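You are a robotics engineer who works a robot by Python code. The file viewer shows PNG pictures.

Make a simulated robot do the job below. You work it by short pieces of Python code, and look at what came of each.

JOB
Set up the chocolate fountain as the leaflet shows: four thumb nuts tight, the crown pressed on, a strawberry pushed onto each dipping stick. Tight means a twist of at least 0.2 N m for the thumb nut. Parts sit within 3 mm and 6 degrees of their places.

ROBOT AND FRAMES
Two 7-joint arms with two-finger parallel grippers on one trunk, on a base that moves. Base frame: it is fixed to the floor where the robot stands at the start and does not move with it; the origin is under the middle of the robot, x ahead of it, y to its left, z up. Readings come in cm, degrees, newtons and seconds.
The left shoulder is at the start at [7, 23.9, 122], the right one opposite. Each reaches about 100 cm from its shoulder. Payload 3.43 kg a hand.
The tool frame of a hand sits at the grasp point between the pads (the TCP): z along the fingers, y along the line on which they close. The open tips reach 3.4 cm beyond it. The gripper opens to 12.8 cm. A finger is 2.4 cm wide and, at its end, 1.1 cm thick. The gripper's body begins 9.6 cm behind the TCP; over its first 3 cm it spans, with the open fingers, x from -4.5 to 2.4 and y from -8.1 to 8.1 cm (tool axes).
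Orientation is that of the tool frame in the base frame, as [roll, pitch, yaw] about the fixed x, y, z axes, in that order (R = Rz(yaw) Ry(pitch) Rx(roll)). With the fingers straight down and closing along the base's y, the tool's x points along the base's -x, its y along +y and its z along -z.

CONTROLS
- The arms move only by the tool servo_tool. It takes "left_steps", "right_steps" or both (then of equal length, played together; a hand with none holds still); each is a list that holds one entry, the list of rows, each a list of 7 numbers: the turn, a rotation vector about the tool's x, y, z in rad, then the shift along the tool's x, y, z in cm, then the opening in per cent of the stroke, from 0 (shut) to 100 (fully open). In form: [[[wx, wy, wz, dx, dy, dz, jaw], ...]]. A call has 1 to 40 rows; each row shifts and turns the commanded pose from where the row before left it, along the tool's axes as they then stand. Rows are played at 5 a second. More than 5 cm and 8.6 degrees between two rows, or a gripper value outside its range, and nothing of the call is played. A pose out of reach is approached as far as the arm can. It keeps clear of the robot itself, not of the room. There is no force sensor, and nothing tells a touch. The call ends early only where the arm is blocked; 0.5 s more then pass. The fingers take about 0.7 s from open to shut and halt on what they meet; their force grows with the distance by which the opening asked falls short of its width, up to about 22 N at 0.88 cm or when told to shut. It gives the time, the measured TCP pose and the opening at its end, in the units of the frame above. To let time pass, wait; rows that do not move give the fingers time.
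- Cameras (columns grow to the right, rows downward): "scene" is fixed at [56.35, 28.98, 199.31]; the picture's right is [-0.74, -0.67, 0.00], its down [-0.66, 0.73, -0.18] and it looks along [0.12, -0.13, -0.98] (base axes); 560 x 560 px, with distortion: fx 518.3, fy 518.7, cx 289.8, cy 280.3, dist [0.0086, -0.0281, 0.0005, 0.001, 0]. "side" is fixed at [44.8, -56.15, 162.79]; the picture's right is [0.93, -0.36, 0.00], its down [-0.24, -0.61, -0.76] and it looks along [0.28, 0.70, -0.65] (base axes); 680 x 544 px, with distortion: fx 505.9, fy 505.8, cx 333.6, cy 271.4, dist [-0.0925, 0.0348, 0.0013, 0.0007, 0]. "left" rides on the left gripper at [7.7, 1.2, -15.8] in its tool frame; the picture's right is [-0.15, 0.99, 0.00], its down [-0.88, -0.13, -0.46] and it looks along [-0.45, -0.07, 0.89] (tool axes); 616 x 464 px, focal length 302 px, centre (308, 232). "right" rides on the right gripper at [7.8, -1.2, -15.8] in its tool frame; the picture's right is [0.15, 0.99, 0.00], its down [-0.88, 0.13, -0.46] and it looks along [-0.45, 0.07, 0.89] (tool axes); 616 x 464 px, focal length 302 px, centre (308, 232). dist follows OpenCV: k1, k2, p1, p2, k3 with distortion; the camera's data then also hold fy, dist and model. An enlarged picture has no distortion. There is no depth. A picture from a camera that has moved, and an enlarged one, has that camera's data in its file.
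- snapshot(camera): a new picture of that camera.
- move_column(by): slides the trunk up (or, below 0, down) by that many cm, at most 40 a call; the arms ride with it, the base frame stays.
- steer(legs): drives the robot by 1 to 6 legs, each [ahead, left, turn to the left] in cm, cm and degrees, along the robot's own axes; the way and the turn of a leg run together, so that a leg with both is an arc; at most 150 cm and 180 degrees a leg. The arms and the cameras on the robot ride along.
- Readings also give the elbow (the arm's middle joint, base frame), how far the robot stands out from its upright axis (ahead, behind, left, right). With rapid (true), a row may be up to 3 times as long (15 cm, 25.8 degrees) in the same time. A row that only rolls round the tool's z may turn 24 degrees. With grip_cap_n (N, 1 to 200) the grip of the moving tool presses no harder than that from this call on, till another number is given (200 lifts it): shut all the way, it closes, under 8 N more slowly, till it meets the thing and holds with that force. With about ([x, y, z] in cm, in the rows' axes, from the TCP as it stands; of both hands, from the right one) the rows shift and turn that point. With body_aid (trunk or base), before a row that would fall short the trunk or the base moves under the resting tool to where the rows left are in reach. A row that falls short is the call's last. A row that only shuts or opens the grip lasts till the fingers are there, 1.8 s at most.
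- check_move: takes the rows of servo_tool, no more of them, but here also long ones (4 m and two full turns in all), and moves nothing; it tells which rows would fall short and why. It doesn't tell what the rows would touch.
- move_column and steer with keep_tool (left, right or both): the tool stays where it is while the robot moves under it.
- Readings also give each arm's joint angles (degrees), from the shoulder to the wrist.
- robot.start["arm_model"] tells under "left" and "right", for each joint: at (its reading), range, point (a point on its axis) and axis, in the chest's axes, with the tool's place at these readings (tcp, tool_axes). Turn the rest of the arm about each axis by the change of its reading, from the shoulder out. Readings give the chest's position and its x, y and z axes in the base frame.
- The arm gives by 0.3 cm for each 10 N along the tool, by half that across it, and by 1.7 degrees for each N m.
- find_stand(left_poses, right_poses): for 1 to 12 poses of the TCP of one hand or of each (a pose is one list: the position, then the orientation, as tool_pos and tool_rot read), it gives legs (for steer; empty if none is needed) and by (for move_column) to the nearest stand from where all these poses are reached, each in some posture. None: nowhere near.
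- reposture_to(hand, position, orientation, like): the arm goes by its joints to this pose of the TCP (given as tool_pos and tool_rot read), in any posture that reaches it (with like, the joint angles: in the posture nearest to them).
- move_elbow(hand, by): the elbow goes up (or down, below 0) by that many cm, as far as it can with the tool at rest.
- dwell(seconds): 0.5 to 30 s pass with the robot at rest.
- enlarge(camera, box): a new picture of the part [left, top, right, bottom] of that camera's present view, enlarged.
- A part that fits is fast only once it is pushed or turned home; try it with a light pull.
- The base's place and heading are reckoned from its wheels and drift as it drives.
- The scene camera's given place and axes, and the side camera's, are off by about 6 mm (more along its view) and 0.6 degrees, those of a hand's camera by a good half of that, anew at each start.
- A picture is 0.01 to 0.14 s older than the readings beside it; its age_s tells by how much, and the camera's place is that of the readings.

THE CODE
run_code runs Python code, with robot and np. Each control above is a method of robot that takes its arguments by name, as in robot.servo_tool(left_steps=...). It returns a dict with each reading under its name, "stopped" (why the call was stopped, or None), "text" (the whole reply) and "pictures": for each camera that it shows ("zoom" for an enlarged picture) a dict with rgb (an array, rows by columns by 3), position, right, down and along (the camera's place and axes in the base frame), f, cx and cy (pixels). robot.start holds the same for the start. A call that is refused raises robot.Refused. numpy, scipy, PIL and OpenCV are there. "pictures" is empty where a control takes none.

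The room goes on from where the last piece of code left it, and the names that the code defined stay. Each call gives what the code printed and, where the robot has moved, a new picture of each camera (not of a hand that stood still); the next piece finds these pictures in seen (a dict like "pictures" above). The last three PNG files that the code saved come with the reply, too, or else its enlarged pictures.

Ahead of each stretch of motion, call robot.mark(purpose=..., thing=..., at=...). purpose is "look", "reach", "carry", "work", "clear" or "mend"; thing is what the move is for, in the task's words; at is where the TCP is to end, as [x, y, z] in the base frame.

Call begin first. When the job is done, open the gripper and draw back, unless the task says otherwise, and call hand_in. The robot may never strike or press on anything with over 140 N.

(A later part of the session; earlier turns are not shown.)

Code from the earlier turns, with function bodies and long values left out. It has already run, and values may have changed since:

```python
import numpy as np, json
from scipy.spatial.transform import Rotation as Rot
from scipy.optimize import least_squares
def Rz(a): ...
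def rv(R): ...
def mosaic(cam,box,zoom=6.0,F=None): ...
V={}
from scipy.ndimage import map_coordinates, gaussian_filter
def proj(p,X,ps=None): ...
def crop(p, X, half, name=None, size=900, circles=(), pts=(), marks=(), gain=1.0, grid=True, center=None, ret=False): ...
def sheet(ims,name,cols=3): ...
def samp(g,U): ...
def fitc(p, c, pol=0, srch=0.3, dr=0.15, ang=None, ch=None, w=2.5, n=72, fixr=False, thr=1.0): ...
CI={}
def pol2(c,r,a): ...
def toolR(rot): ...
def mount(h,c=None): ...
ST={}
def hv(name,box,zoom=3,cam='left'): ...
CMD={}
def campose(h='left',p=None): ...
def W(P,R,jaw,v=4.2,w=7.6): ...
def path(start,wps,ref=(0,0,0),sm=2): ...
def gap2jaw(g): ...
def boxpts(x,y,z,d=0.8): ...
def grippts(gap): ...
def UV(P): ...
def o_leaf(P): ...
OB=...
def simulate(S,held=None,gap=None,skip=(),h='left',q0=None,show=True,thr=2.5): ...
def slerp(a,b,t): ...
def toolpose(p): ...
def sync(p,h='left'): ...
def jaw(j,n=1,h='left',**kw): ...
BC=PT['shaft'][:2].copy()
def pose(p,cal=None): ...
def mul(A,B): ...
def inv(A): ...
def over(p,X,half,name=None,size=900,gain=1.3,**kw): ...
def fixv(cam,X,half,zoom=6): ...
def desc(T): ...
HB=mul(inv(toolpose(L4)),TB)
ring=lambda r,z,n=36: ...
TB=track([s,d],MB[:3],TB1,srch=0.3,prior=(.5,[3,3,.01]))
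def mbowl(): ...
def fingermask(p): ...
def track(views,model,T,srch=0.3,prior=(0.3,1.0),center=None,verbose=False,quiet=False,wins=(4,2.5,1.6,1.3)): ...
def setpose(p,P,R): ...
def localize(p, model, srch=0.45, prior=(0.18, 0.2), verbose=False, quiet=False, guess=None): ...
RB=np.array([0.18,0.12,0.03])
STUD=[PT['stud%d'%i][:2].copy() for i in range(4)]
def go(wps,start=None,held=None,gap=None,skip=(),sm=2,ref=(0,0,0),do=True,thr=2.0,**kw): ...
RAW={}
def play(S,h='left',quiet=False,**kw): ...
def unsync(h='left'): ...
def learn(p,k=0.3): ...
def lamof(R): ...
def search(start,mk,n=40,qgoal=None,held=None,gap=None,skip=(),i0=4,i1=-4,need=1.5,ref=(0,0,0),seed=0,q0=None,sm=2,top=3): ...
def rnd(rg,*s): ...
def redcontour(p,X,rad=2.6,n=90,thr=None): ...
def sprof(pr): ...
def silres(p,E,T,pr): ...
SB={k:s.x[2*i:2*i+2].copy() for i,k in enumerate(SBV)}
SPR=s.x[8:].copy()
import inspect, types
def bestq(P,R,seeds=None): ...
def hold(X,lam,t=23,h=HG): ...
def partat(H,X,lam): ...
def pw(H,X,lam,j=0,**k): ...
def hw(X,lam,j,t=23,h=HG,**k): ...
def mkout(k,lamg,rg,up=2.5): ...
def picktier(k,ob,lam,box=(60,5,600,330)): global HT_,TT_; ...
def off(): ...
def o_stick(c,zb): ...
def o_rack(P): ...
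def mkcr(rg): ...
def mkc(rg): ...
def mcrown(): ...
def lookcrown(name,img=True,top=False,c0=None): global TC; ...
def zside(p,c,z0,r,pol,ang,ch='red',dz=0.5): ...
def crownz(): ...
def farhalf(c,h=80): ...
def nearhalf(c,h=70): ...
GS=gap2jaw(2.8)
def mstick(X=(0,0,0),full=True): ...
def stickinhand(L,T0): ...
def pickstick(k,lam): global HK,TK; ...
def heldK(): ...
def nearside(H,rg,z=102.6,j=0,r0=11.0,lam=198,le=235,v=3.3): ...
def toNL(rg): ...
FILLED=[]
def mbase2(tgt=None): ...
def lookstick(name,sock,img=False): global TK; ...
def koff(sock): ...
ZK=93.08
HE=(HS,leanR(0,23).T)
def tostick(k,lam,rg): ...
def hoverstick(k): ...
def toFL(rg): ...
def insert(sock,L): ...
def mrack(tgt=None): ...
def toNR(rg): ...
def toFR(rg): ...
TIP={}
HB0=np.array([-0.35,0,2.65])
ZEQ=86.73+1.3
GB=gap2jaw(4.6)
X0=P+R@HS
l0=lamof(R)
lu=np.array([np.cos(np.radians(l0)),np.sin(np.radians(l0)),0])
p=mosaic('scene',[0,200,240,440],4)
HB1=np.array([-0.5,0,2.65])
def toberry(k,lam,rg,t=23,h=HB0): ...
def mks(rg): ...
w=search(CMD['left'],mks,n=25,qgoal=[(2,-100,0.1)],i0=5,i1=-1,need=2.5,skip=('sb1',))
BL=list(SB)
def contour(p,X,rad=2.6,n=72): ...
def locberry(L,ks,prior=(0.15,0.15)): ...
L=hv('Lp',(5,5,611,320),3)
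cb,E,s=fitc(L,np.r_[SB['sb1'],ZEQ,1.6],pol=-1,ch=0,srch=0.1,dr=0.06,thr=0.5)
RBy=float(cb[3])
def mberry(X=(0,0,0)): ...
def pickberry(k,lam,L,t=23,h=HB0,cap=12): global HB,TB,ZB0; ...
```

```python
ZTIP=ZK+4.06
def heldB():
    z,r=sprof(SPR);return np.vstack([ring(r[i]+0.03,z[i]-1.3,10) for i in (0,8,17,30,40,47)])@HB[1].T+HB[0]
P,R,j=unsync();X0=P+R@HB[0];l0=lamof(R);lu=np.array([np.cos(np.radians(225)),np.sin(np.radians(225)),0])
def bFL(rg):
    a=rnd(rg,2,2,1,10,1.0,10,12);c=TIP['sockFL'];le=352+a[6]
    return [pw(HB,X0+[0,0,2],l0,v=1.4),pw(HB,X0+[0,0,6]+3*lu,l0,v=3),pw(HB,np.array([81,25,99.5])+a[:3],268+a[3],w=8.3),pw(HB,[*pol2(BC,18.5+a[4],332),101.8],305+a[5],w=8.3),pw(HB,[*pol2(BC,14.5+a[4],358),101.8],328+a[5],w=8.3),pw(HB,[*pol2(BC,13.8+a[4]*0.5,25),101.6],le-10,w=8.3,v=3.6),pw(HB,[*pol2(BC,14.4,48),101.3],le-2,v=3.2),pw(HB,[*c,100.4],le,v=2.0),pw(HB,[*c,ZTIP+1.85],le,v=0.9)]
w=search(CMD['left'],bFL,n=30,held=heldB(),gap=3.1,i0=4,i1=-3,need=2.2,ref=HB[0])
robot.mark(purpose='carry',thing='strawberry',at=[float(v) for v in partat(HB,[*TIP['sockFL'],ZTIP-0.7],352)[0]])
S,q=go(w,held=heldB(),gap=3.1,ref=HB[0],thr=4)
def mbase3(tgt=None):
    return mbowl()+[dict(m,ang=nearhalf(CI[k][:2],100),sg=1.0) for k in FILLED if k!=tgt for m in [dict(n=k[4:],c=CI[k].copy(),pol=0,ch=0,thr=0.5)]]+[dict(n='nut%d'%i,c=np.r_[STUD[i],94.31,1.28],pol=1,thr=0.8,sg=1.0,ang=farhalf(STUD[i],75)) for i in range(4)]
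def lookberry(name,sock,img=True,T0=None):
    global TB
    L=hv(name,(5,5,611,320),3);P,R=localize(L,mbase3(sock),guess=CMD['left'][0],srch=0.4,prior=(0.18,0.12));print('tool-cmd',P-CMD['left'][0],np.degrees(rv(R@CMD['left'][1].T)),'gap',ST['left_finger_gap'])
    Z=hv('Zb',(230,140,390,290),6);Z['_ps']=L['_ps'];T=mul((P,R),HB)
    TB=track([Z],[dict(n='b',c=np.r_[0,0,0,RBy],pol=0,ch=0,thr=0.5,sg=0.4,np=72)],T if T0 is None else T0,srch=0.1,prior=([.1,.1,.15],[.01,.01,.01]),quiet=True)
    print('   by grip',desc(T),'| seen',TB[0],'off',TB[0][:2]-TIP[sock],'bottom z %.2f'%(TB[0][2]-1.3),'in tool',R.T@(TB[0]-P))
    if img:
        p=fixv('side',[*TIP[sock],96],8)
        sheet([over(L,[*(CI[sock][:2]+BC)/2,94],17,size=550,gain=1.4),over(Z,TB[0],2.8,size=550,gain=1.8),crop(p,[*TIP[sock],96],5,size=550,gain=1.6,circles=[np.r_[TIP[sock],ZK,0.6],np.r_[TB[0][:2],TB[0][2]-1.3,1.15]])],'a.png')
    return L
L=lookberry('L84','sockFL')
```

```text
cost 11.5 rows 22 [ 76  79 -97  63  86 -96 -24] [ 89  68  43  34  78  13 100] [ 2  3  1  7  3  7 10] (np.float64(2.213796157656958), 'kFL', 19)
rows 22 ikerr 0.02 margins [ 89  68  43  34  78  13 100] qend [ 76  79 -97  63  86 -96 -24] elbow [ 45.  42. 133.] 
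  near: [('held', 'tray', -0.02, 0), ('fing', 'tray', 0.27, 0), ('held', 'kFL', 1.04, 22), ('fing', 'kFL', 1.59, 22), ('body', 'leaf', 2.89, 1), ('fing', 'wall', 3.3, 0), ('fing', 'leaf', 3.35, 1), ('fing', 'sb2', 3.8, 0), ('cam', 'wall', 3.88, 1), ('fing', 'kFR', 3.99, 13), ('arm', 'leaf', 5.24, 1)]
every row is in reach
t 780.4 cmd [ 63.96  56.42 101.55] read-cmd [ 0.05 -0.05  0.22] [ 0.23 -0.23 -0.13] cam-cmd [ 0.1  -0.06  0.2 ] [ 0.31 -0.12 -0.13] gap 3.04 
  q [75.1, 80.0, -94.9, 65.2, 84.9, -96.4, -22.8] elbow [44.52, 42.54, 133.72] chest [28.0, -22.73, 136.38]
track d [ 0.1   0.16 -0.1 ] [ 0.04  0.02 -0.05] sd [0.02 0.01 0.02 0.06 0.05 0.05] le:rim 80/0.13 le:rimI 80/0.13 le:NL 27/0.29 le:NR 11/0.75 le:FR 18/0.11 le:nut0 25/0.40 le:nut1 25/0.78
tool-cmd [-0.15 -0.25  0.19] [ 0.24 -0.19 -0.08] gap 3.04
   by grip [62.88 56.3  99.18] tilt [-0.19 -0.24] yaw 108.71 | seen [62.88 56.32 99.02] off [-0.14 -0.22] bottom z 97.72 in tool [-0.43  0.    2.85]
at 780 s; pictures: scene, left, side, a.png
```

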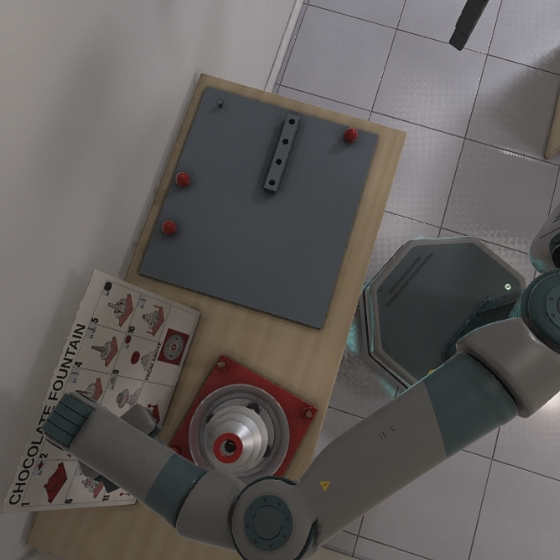

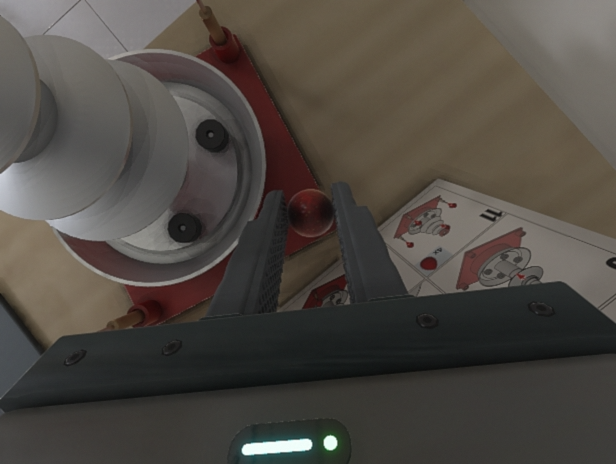

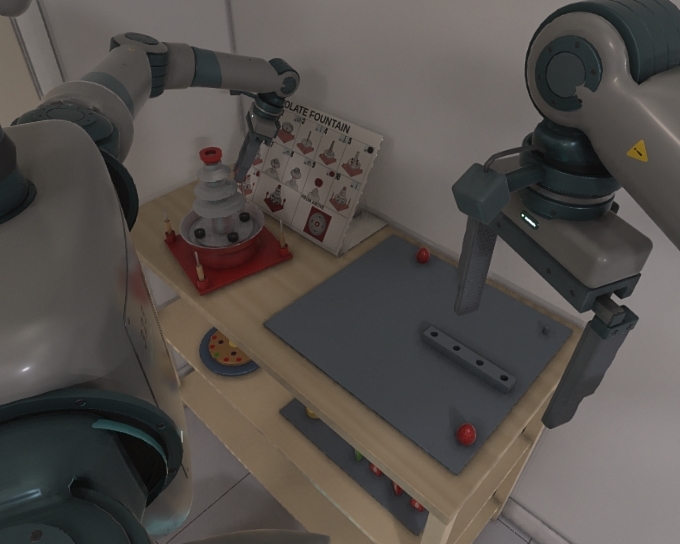

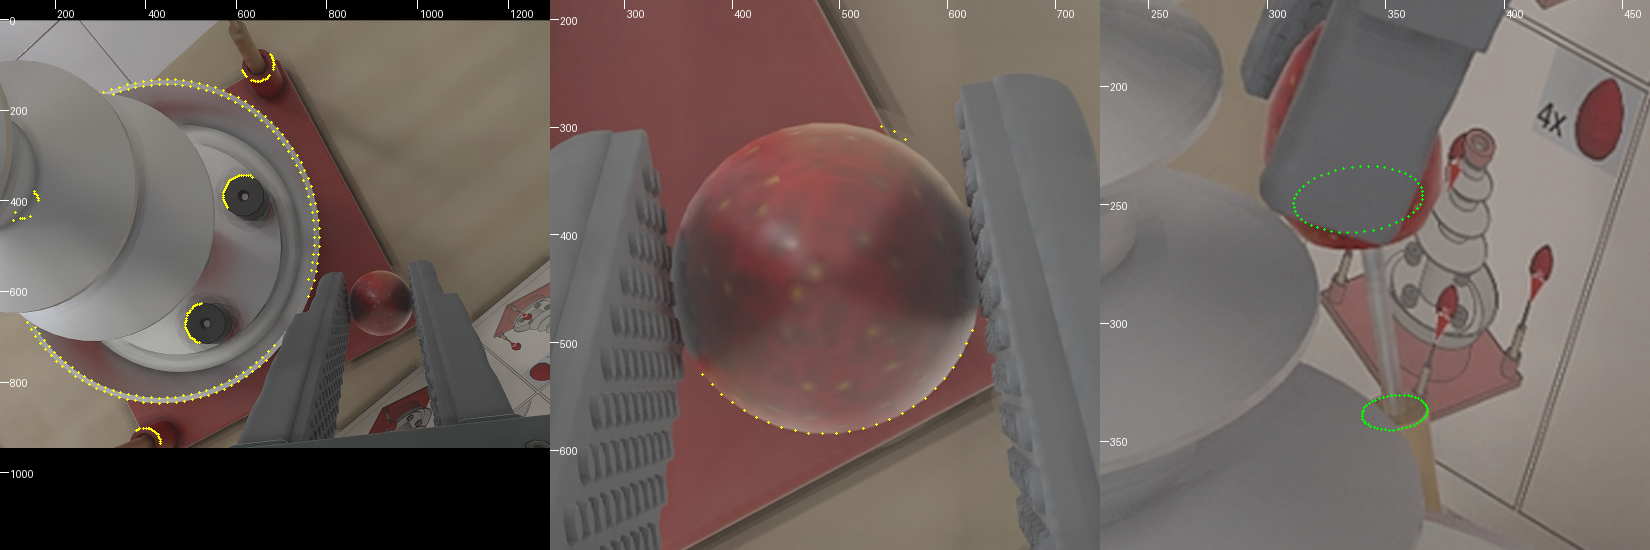

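```python
import inspect
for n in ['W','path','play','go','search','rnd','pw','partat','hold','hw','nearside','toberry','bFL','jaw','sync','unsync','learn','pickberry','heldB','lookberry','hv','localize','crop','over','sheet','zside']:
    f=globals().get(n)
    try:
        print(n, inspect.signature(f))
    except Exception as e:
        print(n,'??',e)
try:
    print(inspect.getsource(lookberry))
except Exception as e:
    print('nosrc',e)
print(type(ST), ST.keys() if hasattr(ST,'keys') else ST)
print(CMD)
print(TIP, ZTIP, ZK, HB, HB0, HB1, GB, BL)
from PIL import Image
Image.fromarray(np.zeros((4,4,3),np.uint8)).save('a.png')
```

```text
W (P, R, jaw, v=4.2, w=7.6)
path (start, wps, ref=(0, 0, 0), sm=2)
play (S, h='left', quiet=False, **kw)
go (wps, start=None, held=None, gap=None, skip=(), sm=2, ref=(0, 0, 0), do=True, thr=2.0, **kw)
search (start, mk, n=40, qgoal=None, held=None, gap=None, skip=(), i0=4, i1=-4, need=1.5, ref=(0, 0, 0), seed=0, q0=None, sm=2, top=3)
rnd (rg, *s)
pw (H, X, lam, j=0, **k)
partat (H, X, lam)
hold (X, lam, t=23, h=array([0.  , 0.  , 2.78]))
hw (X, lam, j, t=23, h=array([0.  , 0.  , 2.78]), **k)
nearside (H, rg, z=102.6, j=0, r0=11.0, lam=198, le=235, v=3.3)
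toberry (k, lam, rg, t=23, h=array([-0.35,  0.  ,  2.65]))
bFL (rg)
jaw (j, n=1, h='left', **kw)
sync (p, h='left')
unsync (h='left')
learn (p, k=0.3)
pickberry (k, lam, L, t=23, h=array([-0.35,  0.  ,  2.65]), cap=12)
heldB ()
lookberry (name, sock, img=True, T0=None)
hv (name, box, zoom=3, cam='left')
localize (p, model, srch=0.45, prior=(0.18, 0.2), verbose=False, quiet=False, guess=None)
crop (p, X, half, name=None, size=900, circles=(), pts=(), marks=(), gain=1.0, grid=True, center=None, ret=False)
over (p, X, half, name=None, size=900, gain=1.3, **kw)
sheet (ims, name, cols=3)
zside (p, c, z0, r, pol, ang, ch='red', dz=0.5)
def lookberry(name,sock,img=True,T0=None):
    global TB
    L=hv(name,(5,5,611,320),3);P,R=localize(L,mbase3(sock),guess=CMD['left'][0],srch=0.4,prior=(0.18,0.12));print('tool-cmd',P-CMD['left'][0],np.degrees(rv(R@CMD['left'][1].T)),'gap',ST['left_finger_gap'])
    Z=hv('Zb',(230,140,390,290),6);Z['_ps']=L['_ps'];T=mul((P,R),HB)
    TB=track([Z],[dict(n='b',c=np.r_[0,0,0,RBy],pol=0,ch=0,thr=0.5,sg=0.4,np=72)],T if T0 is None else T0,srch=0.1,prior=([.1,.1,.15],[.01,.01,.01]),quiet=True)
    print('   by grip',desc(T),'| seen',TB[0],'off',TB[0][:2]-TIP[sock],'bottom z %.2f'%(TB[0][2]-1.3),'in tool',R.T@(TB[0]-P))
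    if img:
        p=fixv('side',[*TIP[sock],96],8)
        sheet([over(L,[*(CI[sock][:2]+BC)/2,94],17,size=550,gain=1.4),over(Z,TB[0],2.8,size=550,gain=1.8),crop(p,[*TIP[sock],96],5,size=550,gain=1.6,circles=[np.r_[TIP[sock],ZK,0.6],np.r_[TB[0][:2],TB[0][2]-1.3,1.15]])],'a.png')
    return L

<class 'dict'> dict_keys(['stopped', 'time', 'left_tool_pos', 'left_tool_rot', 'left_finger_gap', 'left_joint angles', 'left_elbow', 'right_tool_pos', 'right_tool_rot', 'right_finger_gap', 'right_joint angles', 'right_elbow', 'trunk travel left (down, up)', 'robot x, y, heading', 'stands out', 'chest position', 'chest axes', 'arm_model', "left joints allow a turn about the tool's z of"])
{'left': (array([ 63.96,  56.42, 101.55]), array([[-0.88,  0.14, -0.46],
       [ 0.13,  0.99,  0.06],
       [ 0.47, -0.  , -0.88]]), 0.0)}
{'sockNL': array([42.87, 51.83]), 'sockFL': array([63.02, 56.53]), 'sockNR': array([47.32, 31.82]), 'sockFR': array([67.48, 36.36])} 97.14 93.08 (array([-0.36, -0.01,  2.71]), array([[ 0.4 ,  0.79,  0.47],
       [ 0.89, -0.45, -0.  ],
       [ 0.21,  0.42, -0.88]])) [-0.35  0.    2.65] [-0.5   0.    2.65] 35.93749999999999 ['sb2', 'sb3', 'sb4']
at 780 s; pictures: none, as the robot has not moved
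```

```python
L=lookberry('L85','sockFL')
print(CMD['left'][0],RAW['left'][0],toolpose(L)[0])
```

```text
track d [ 0.1   0.16 -0.11] [ 0.01  0.05 -0.08] sd [0.02 0.01 0.02 0.06 0.05 0.04] le:rim 81/0.14 le:rimI 80/0.12 le:NL 27/0.25 le:NR 10/0.51 le:FR 19/0.11 le:nut0 25/0.43 le:nut1 25/0.70
tool-cmd [-0.15 -0.24  0.2 ] [ 0.26 -0.22 -0.06] gap 3.04
   by grip [62.87 56.3  99.19] tilt [-0.22 -0.26] yaw 108.73 | seen [62.88 56.32 99.04] off [-0.14 -0.21] bottom z 97.74 in tool [-0.43  0.    2.84]
[ 63.96  56.42 101.55] [ 63.96  56.42 101.55] [ 63.8   56.17 101.75]
at 780 s; pictures: a.png
```

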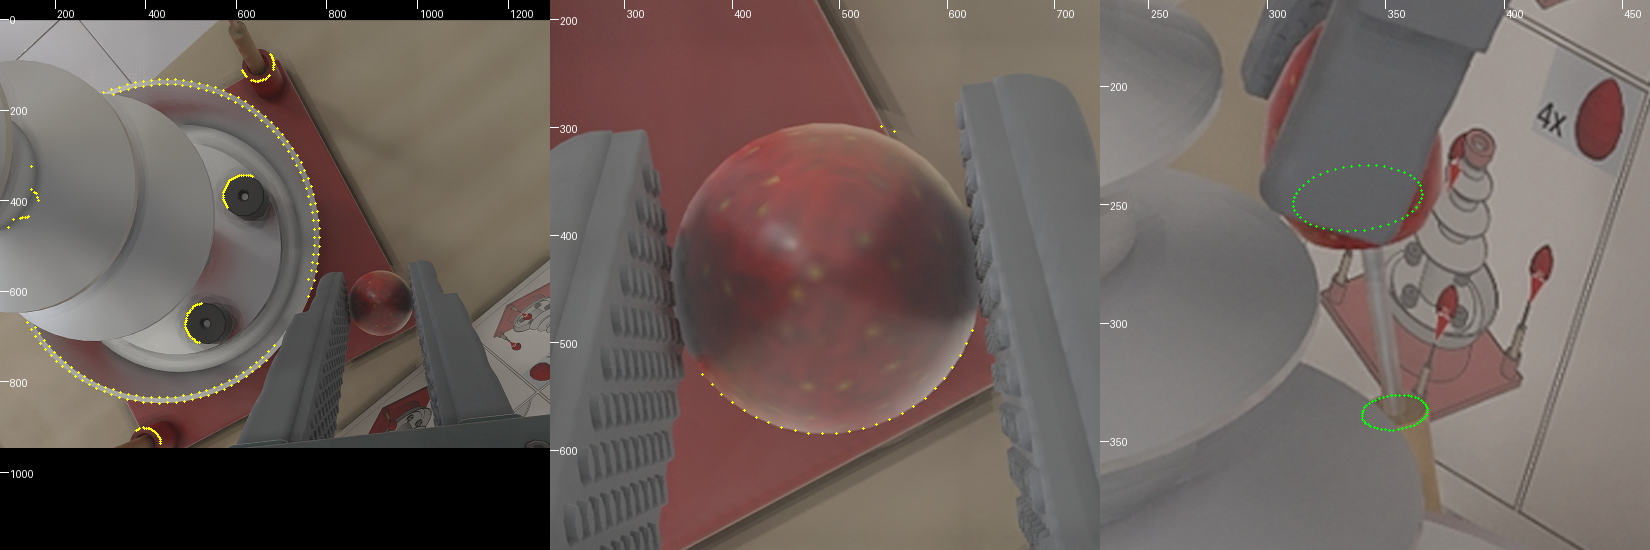

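```python
learn(L);sync(L)
c=TIP['sockFL'];lamB=lamof(CMD['left'][1]);print(lamB)
robot.mark(purpose='carry',thing='strawberry',at=[float(v) for v in partat(HB,[*c,ZTIP+1.45],lamB)[0]])
S=path(CMD['left'],[pw(HB,[*c,ZTIP+1.45],lamB,v=0.4)]);play(S)
L=lookberry('L86','sockFL')
```

```text
actual-raw [-0.15 -0.24  0.2 ] [ 0.26 -0.22 -0.06]
sync [-0.15 -0.24  0.2 ] [ 0.26 -0.22 -0.06]
351.3932016746392
t 781.6 cmd [ 63.96  56.41 101.15] read-cmd [ 0.29  0.27 -0.09] [-0.23  0.25 -0.14] cam-cmd [ 0.39  0.21 -0.01] [-0.17  0.24 -0.05] gap 3.04 
  q [74.4, 78.8, -95.0, 62.8, 85.2, -95.8, -24.6] elbow [45.49, 42.44, 133.03] chest [28.01, -22.73, 136.38]
track d [-0.03 -0.06  0.03] [ 0.02  0.02 -0.13] sd [0.02 0.01 0.02 0.07 0.06 0.05] le:rim 86/0.13 le:rimI 84/0.13 le:NL 31/0.25 le:FR 17/0.16 le:nut0 25/0.46 le:nut1 25/0.79
tool-cmd [ 0.11  0.13 -0.07] [-0.22  0.22  0.04] gap 3.04
   by grip [63.12 56.65 98.53] tilt [0.22 0.22] yaw 108.22 | seen [63.2  56.64 98.44] off [0.18 0.11] bottom z 97.14 in tool [-0.46 -0.01  2.75]
at 782 s; pictures: scene, left, side, a.png
```

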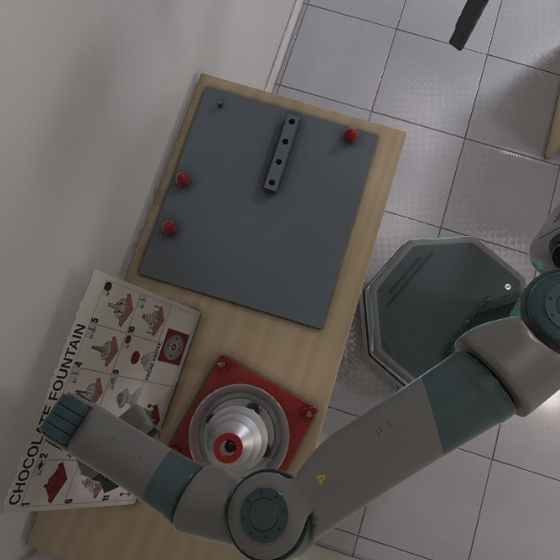

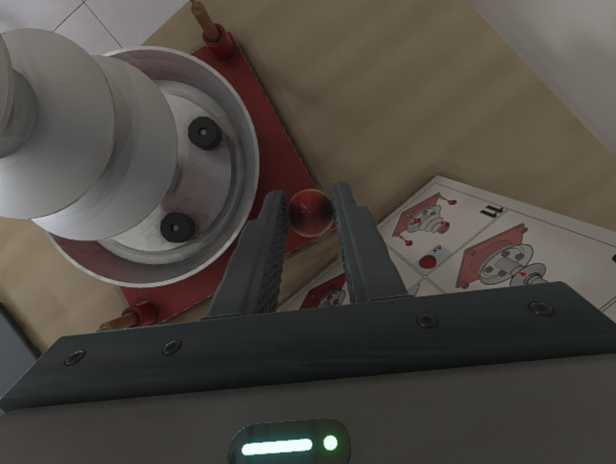

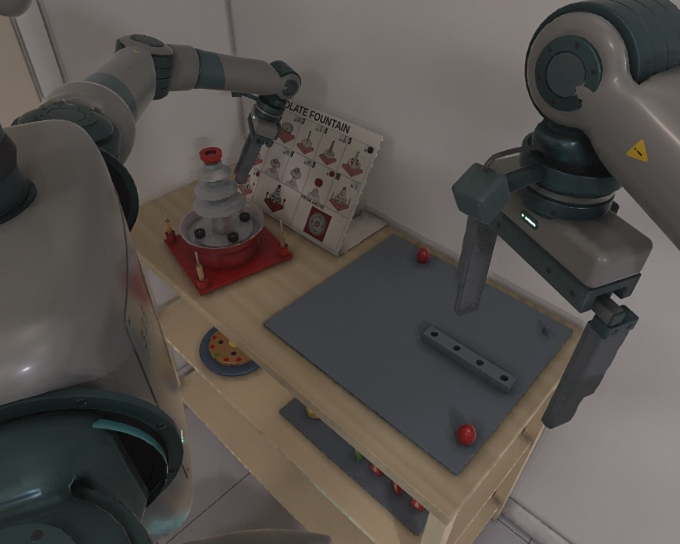

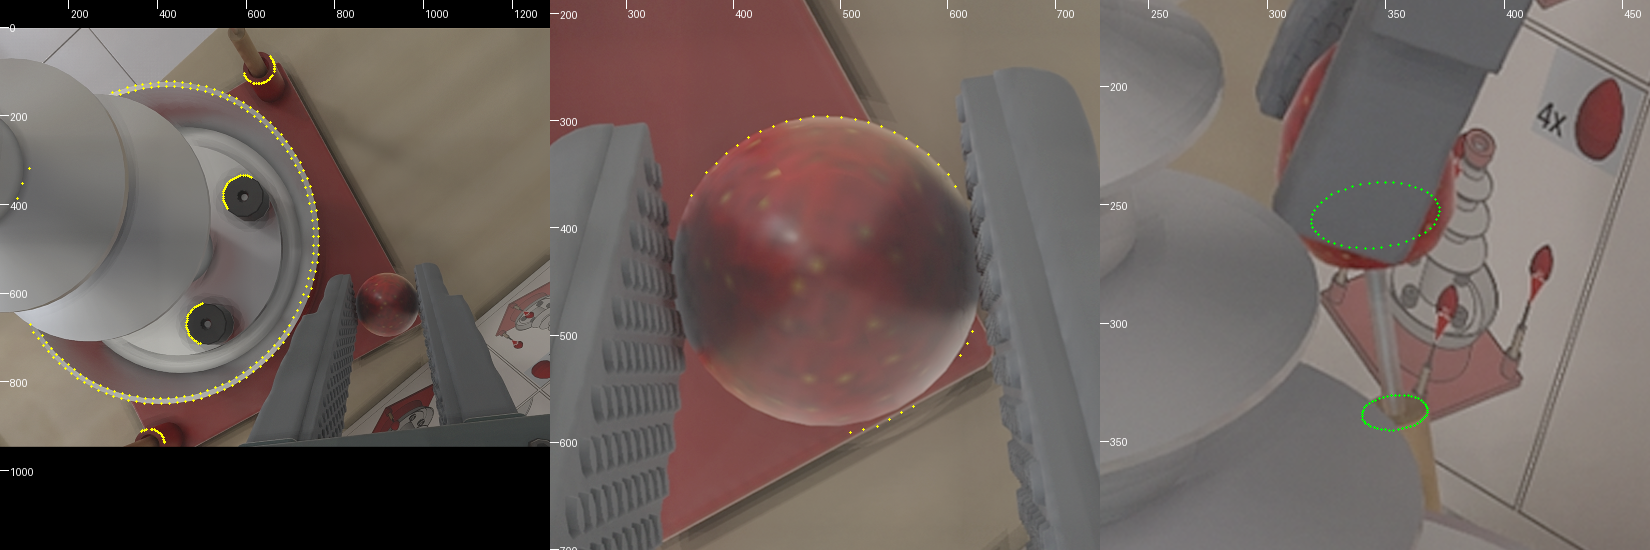

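```python
learn(L,0.2);sync(L)
T=mul(CMD['left'][:2],HB);off=T[0][:2]-c;print(off)
robot.mark(purpose='work',thing='strawberry',at=[float(v) for v in partat(HB,[*c,ZTIP-2.0+1.3],lamB)[0]])
P,R,j=CMD['left']
d=-0.65*off
S=path(CMD['left'],[W(P+[*d,-0.03],R,0,v=0.12),W(P+[*d,-0.6],R,0,v=0.3)],sm=0);play(S)
L=lookberry('L87','sockFL')
```

```text
actual-raw [ 0.01 -0.04  0.08] [-0.04  0.07 -0.  ]
sync [ 0.11  0.13 -0.07] [-0.22  0.22  0.04]
[0.1  0.12]
t 782.6 cmd [ 64.    56.46 100.49] read-cmd [0.13 0.12 0.06] [-0.01  0.02 -0.18] cam-cmd [0.15 0.17 0.03] [ 0.06  0.19 -0.06] gap 3.04 
  q [73.6, 78.7, -95.1, 62.8, 85.4, -95.0, -24.4] elbow [45.33, 42.36, 132.62] chest [28.03, -22.74, 136.38]
track d [0.03 0.01 0.04] [ 0.04  0.07 -0.11] sd [0.02 0.01 0.02 0.07 0.06 0.05] le:rim 82/0.14 le:rimI 84/0.14 le:NL 31/0.29 le:FR 15/0.13 le:nut0 25/0.43 le:nut1 22/0.82
tool-cmd [-0.05  0.   -0.04] [-0.01  0.04 -0.01] gap 3.04
   by grip [63.   56.57 97.89] tilt [0.26 0.23] yaw 108.20 | seen [63.04 56.56 97.61] off [0.03 0.03] bottom z 96.31 in tool [-0.53 -0.01  2.93]
at 783 s; pictures: scene, left, side, a.png
```

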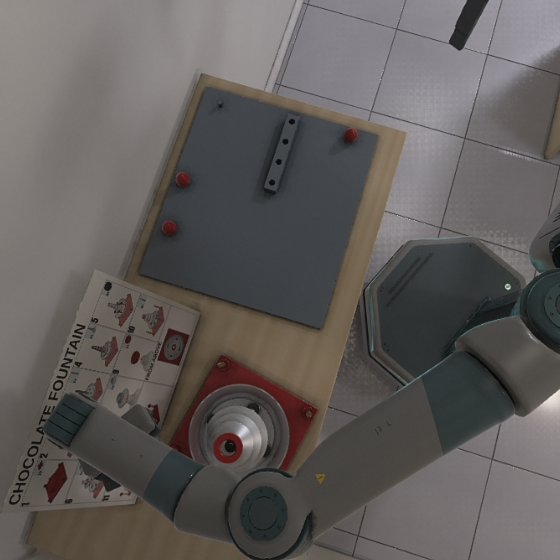

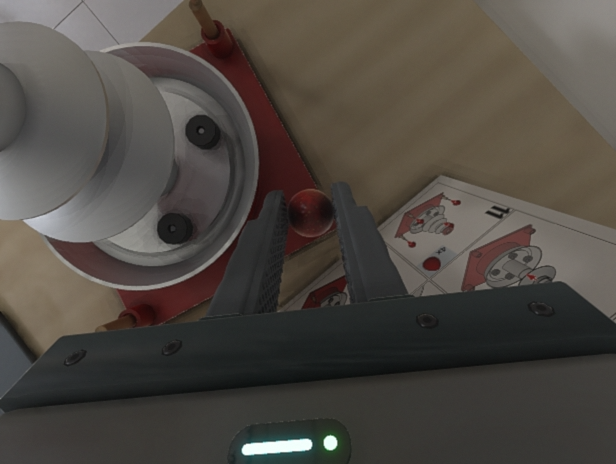

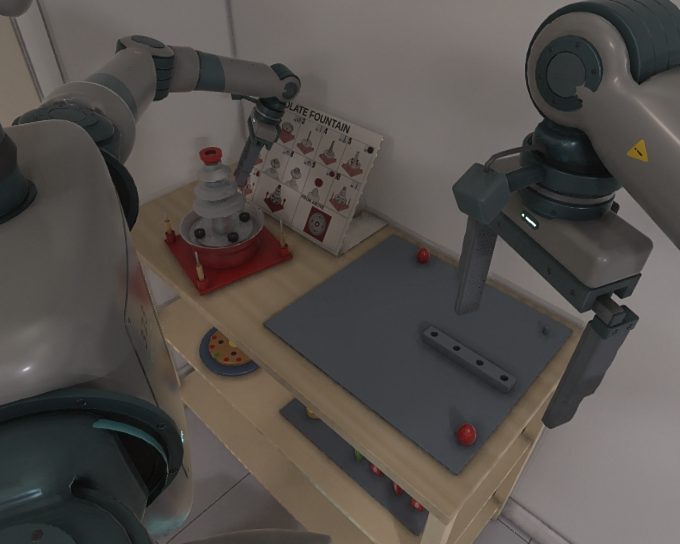

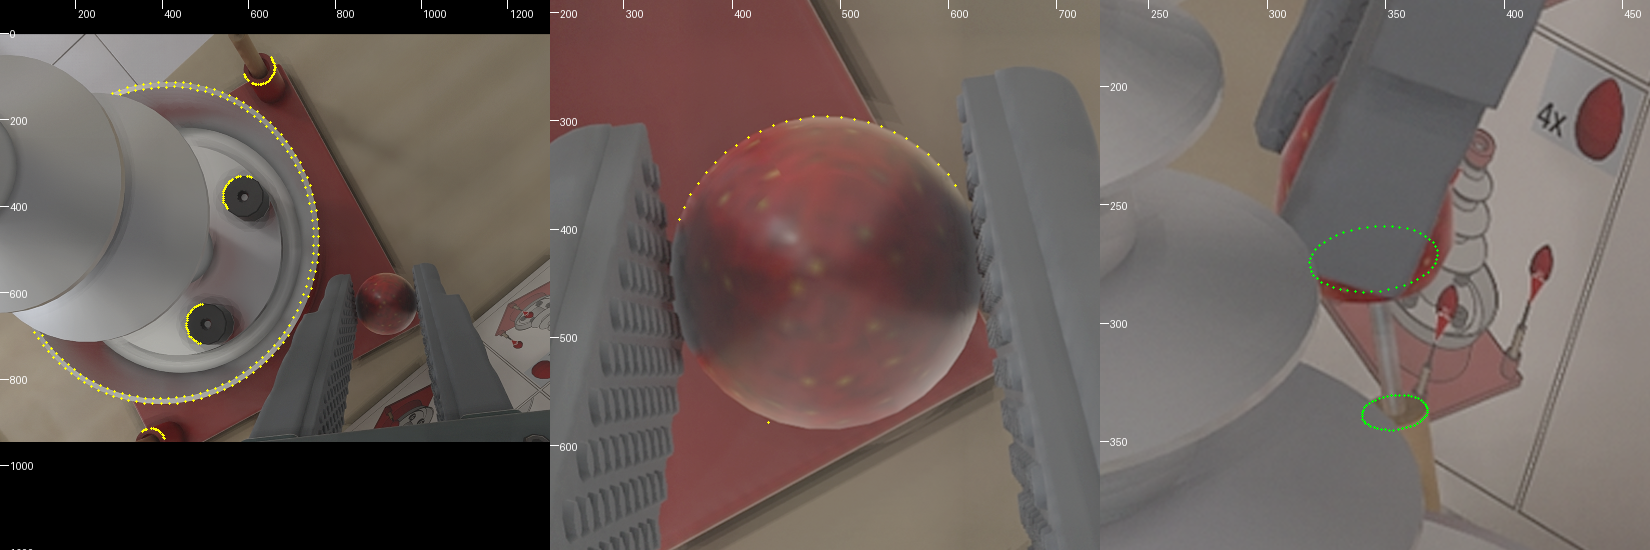

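```python
P,R,j=CMD['left']
S=path(CMD['left'],[W(P+[0,0,-1.5],R,0,v=0.4)],sm=1);play(S)
L=lookberry('L88','sockFL')
```

```text
t 784.1 cmd [64.   56.46 98.99] read-cmd [0.26 0.15 0.22] [0.04 0.32 0.02] cam-cmd [0.21 0.14 0.39] [0.09 0.16 0.04] gap 3.05 
  q [72.0, 77.6, -95.3, 61.1, 85.9, -93.6, -24.8] elbow [45.81, 42.37, 132.26] chest [27.94, -23.05, 136.41]
track d [-0.    0.05 -0.16] [ 0.01  0.04 -0.05] sd [0.01 0.01 0.02 0.07 0.05 0.05] le:rim 84/0.12 le:rimI 83/0.12 le:NL 31/0.20 le:FR 13/0.06 le:nut0 25/0.50 le:nut1 23/0.90
tool-cmd [ 0.03 -0.03  0.3 ] [0.05 0.2  0.08] gap 3.05
   by grip [63.08 56.54 96.73] tilt [0.42 0.17] yaw 108.29 | seen [63.07 56.54 96.92] off [0.06 0.01] bottom z 95.62 in tool [-0.26 -0.02  2.54]
at 784 s; pictures: scene, left, side, a.png
```

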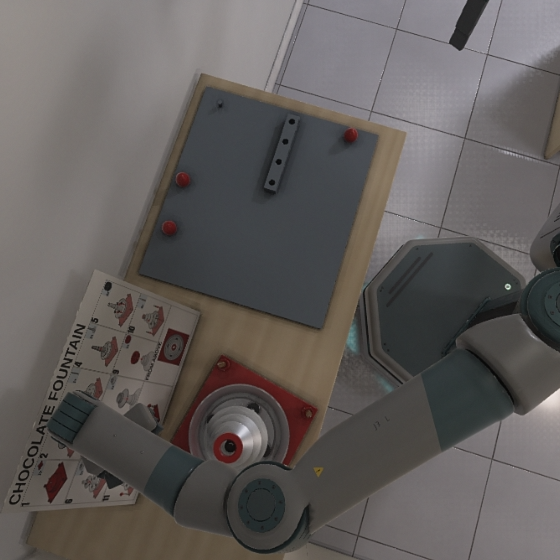

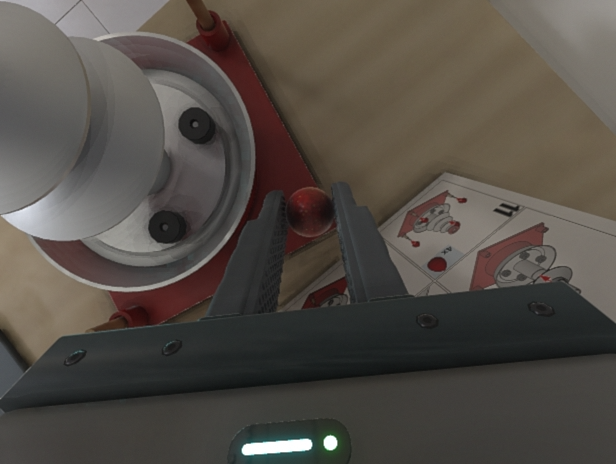

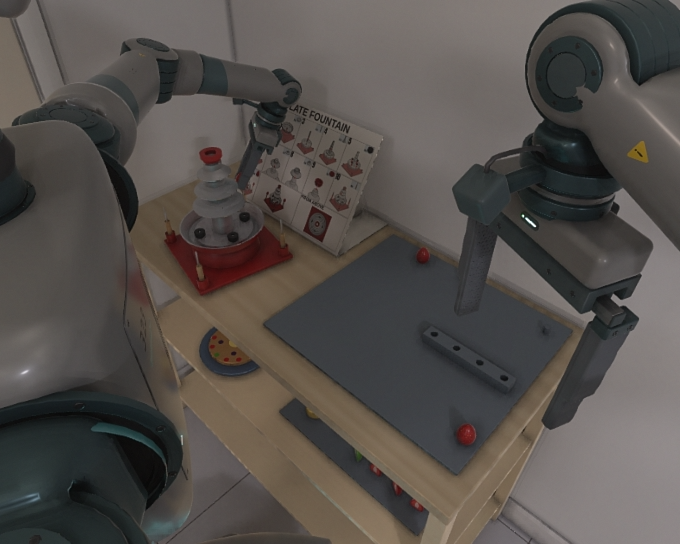

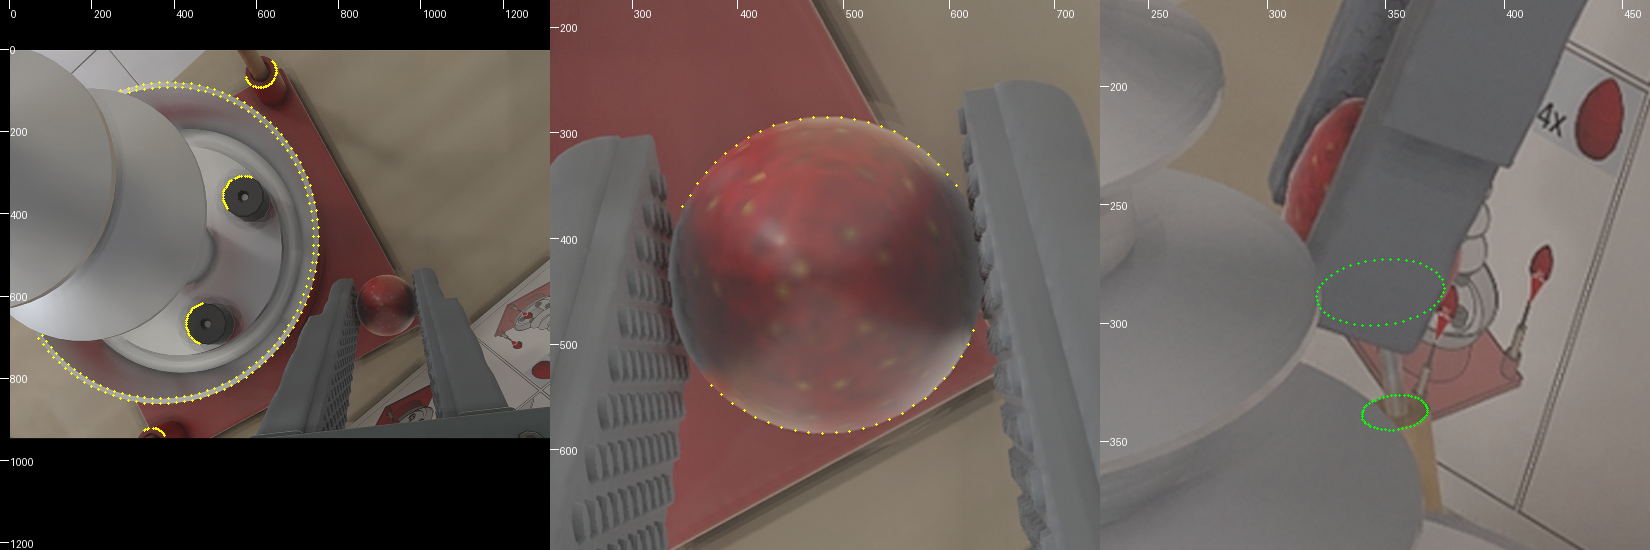

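```python
print(SPR)
p=fixv('side',[*TIP['sockFL'],96.5],5,zoom=6);V['sideFL1']=p
Z=hv('Zb88',(230,140,390,290),6)
sheet([crop(p,[*TIP['sockFL'],96.5],4.5,size=800,gain=1.8,ret=True),over(Z,TB[0],2.8,size=800,gain=1.8)],'a.png',cols=2)
```

```text
[3.7  1.15 1.32 1.48 1.58 1.45 1.09 0.72 0.38]
at 784 s; pictures: a.png
```

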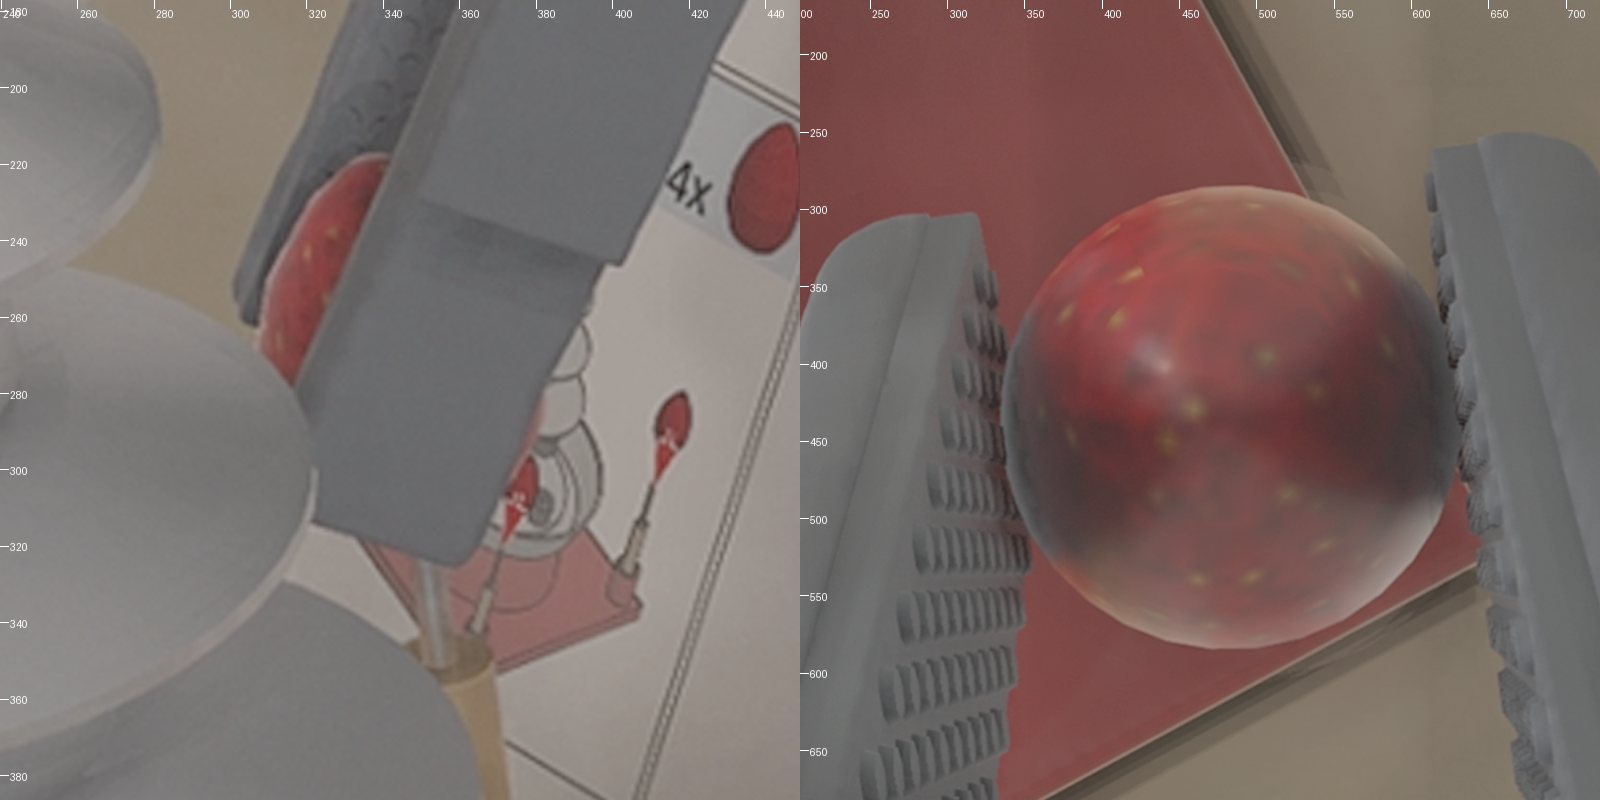

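```python
Lf=hv('Lleaf',(360,160,616,330),6)
Image.fromarray((255*(Lf['rgb']/255.)**(1/1.5)).astype(np.uint8)).save('a.png')
print(Lf['rgb'].shape, list(V.keys())[:60])
import os;print(sorted(os.listdir('.'))[:100])
```

```text
(1024, 1543, 3) ['S0', 'D0', 'L0', 'R0', 'L0t', 'L1', 'R1', 'D1', 'L2', 'L2t', 'L3', 'L4', 'S5', 'D5', 'L5', 'S6', 'D6', 'L6', 'L7', 'L8', 'L9', 'L10', 'L10w', 'L11', 'L12', 'L12w', 'L13', 'L14', 'L15', 'L16', 'L17', 'L18', 'Z6', 'L19', 'L19z', 'L20', 'L20z', 'L21', 'L21z', 'L22', 'L22z', 'L23', 'L23z', 'L24', 'L24z', 'L25', 'L25z', 'L26', 'L26z', 'L27', 'L27z', 'Lq', 'Zq', 'La', 'Lb', 'L28', 'Lp', 'Lp2', 'L29', 'L29z']
['.link', '.mark', '.new', '.shown', 'a.png', 'b.png', 'c.png', 'now.json', 'pics', 'printed.txt']
at 784 s; pictures: a.png
```

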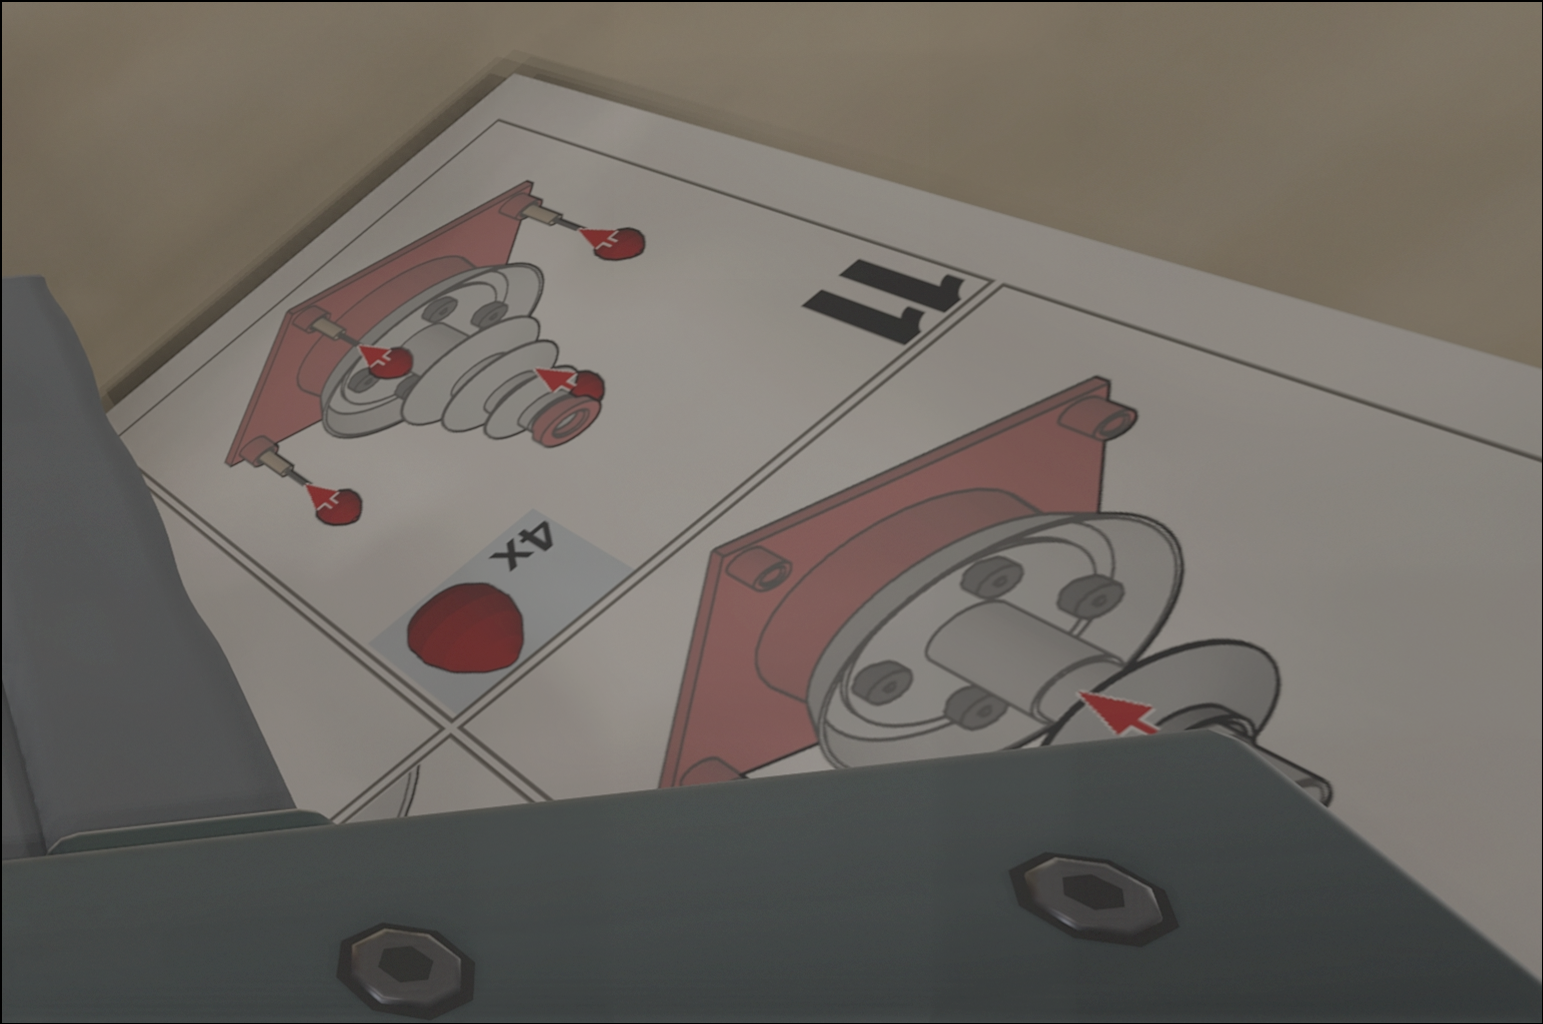

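```python
print(SB)
X=np.r_[SB['sb1'],87.5]
p1=fixv('side',X,4,6);p2=fixv('scene',X,4,6)
Rr=hv('Rpeg',(0,0,616,464),2,cam='right')
ims=[crop(p1,X,2.5,size=600,gain=1.8,ret=True,marks=[[*SB['sb1'],z] for z in (86.73,87.73,88.73)]),crop(p2,X,2.5,size=600,gain=1.8,ret=True,marks=[[*SB['sb1'],z] for z in (86.73,87.73,88.73)]),Image.fromarray(Rr['rgb']).resize((600,452))]
sheet(ims,'a.png')
```

```text
{'sb1': array([94.16, 30.46]), 'sb2': array([97.43, 22.31]), 'sb3': array([103.08,  12.  ]), 'sb4': array([ 81.49, -22.01])}
at 784 s; pictures: a.png
```

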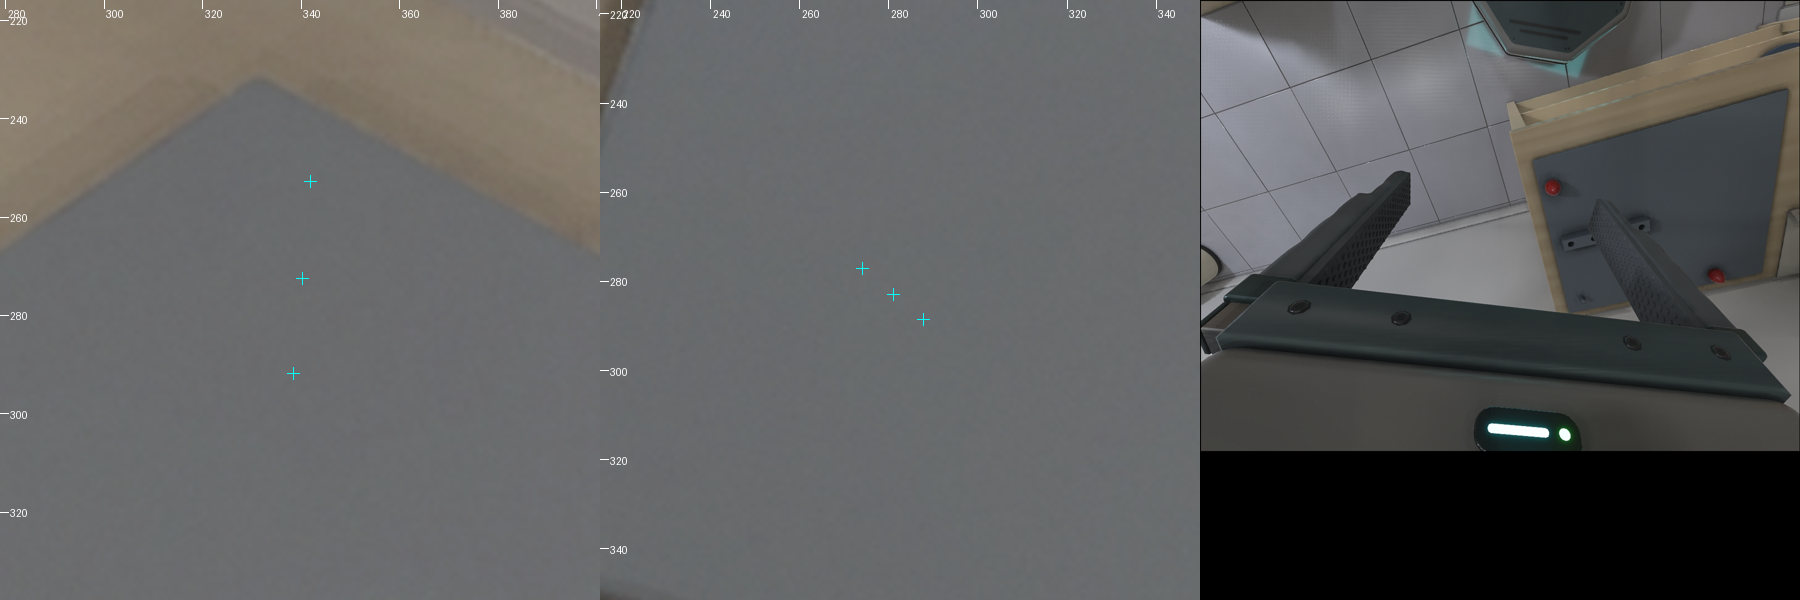

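```python
def outline(p,Xt,r0=RBy,win=0.14):
    # circle-ish outline of the berry about tool point Xt; returns edge points
    ps=mount('left');o,R=ps;u=proj(p,Xt,ps)[0];s=p['f']/((np.array(Xt)-o)@R[:,2]);im=gaussian_filter(p['rgb'].astype(np.float32),(1,1,0))
    a=np.radians(np.r_[np.arange(40,141,3),np.arange(220,321,3)]);rs=np.arange((r0-win)*s,(r0+win)*s,0.25);U=u+np.stack([np.cos(a)[:,None]*rs,np.sin(a)[:,None]*rs],-1)
    G=np.sqrt(sum(np.gradient(gaussian_filter(samp(im[...,c_],U),(0,2)),axis=1)**2 for c_ in range(3)))
    j=G[:,3:-3].argmax(1)+3;return U[np.arange(len(a)),j]
def spherefit(p,E):
    ps=mount('left');o,R=ps;d=np.c_[(E[:,0]+.5-p['cx'])/p['f'],(E[:,1]+.5-p['cy'])/p['f'],np.ones(len(E))];d/=np.linalg.norm(d,axis=1)[:,None]
    from scipy.optimize import least_squares
    def res(x):
        a=np.r_[x[:2],1];a/=np.linalg.norm(a);return (np.arccos(d@a)-x[2])*p['f']
    m=d.mean(0);s=least_squares(res,[m[0]/m[2],m[1]/m[2],0.08],loss='cauchy',f_scale=0.5);a=np.r_[s.x[:2],1];a/=np.linalg.norm(a)
    return R@a,s.x[2],np.median(np.abs(res(s.x)))
o_=mount('left')[0];ims=[]
for nm,p,X in [('pick',ZB0,HB[0]),('85',V['L85'],HB[0]),('86',V['L86'],HB[0]),('87',V['L87'],HB[0]),('88',V['L88'],HB[0]+[0.33,0,-0.62]),('88z',V['Zb88'],HB[0]+[0.33,0,-0.62])]:
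    E=outline(p,X);a,al,m=spherefit(p,E);print(nm,'dist %.2f'%(RBy/np.sin(al)),o_+a*RBy/np.sin(al),'res %.2f'%m)
    u=proj(p,X,mount('left'))[0];ims.append(crop(p,X,p['f']*2.1/20,size=400,center=u,pts=[E],gain=1.7,ret=True,grid=False))
sheet(ims,'a.png')
```

```text
pick dist 19.93 [-0.42 -0.01  2.81] res 0.25
85 dist 20.38 [-0.65 -0.01  3.2 ] res 0.10
86 dist 20.40 [-0.65 -0.01  3.22] res 0.13
87 dist 20.38 [-0.65 -0.01  3.2 ] res 0.10
88 dist 19.68 [-0.31 -0.    2.58] res 0.13
88z dist 19.73 [-0.32 -0.01  2.63] res 0.29
at 784 s; pictures: a.png
```

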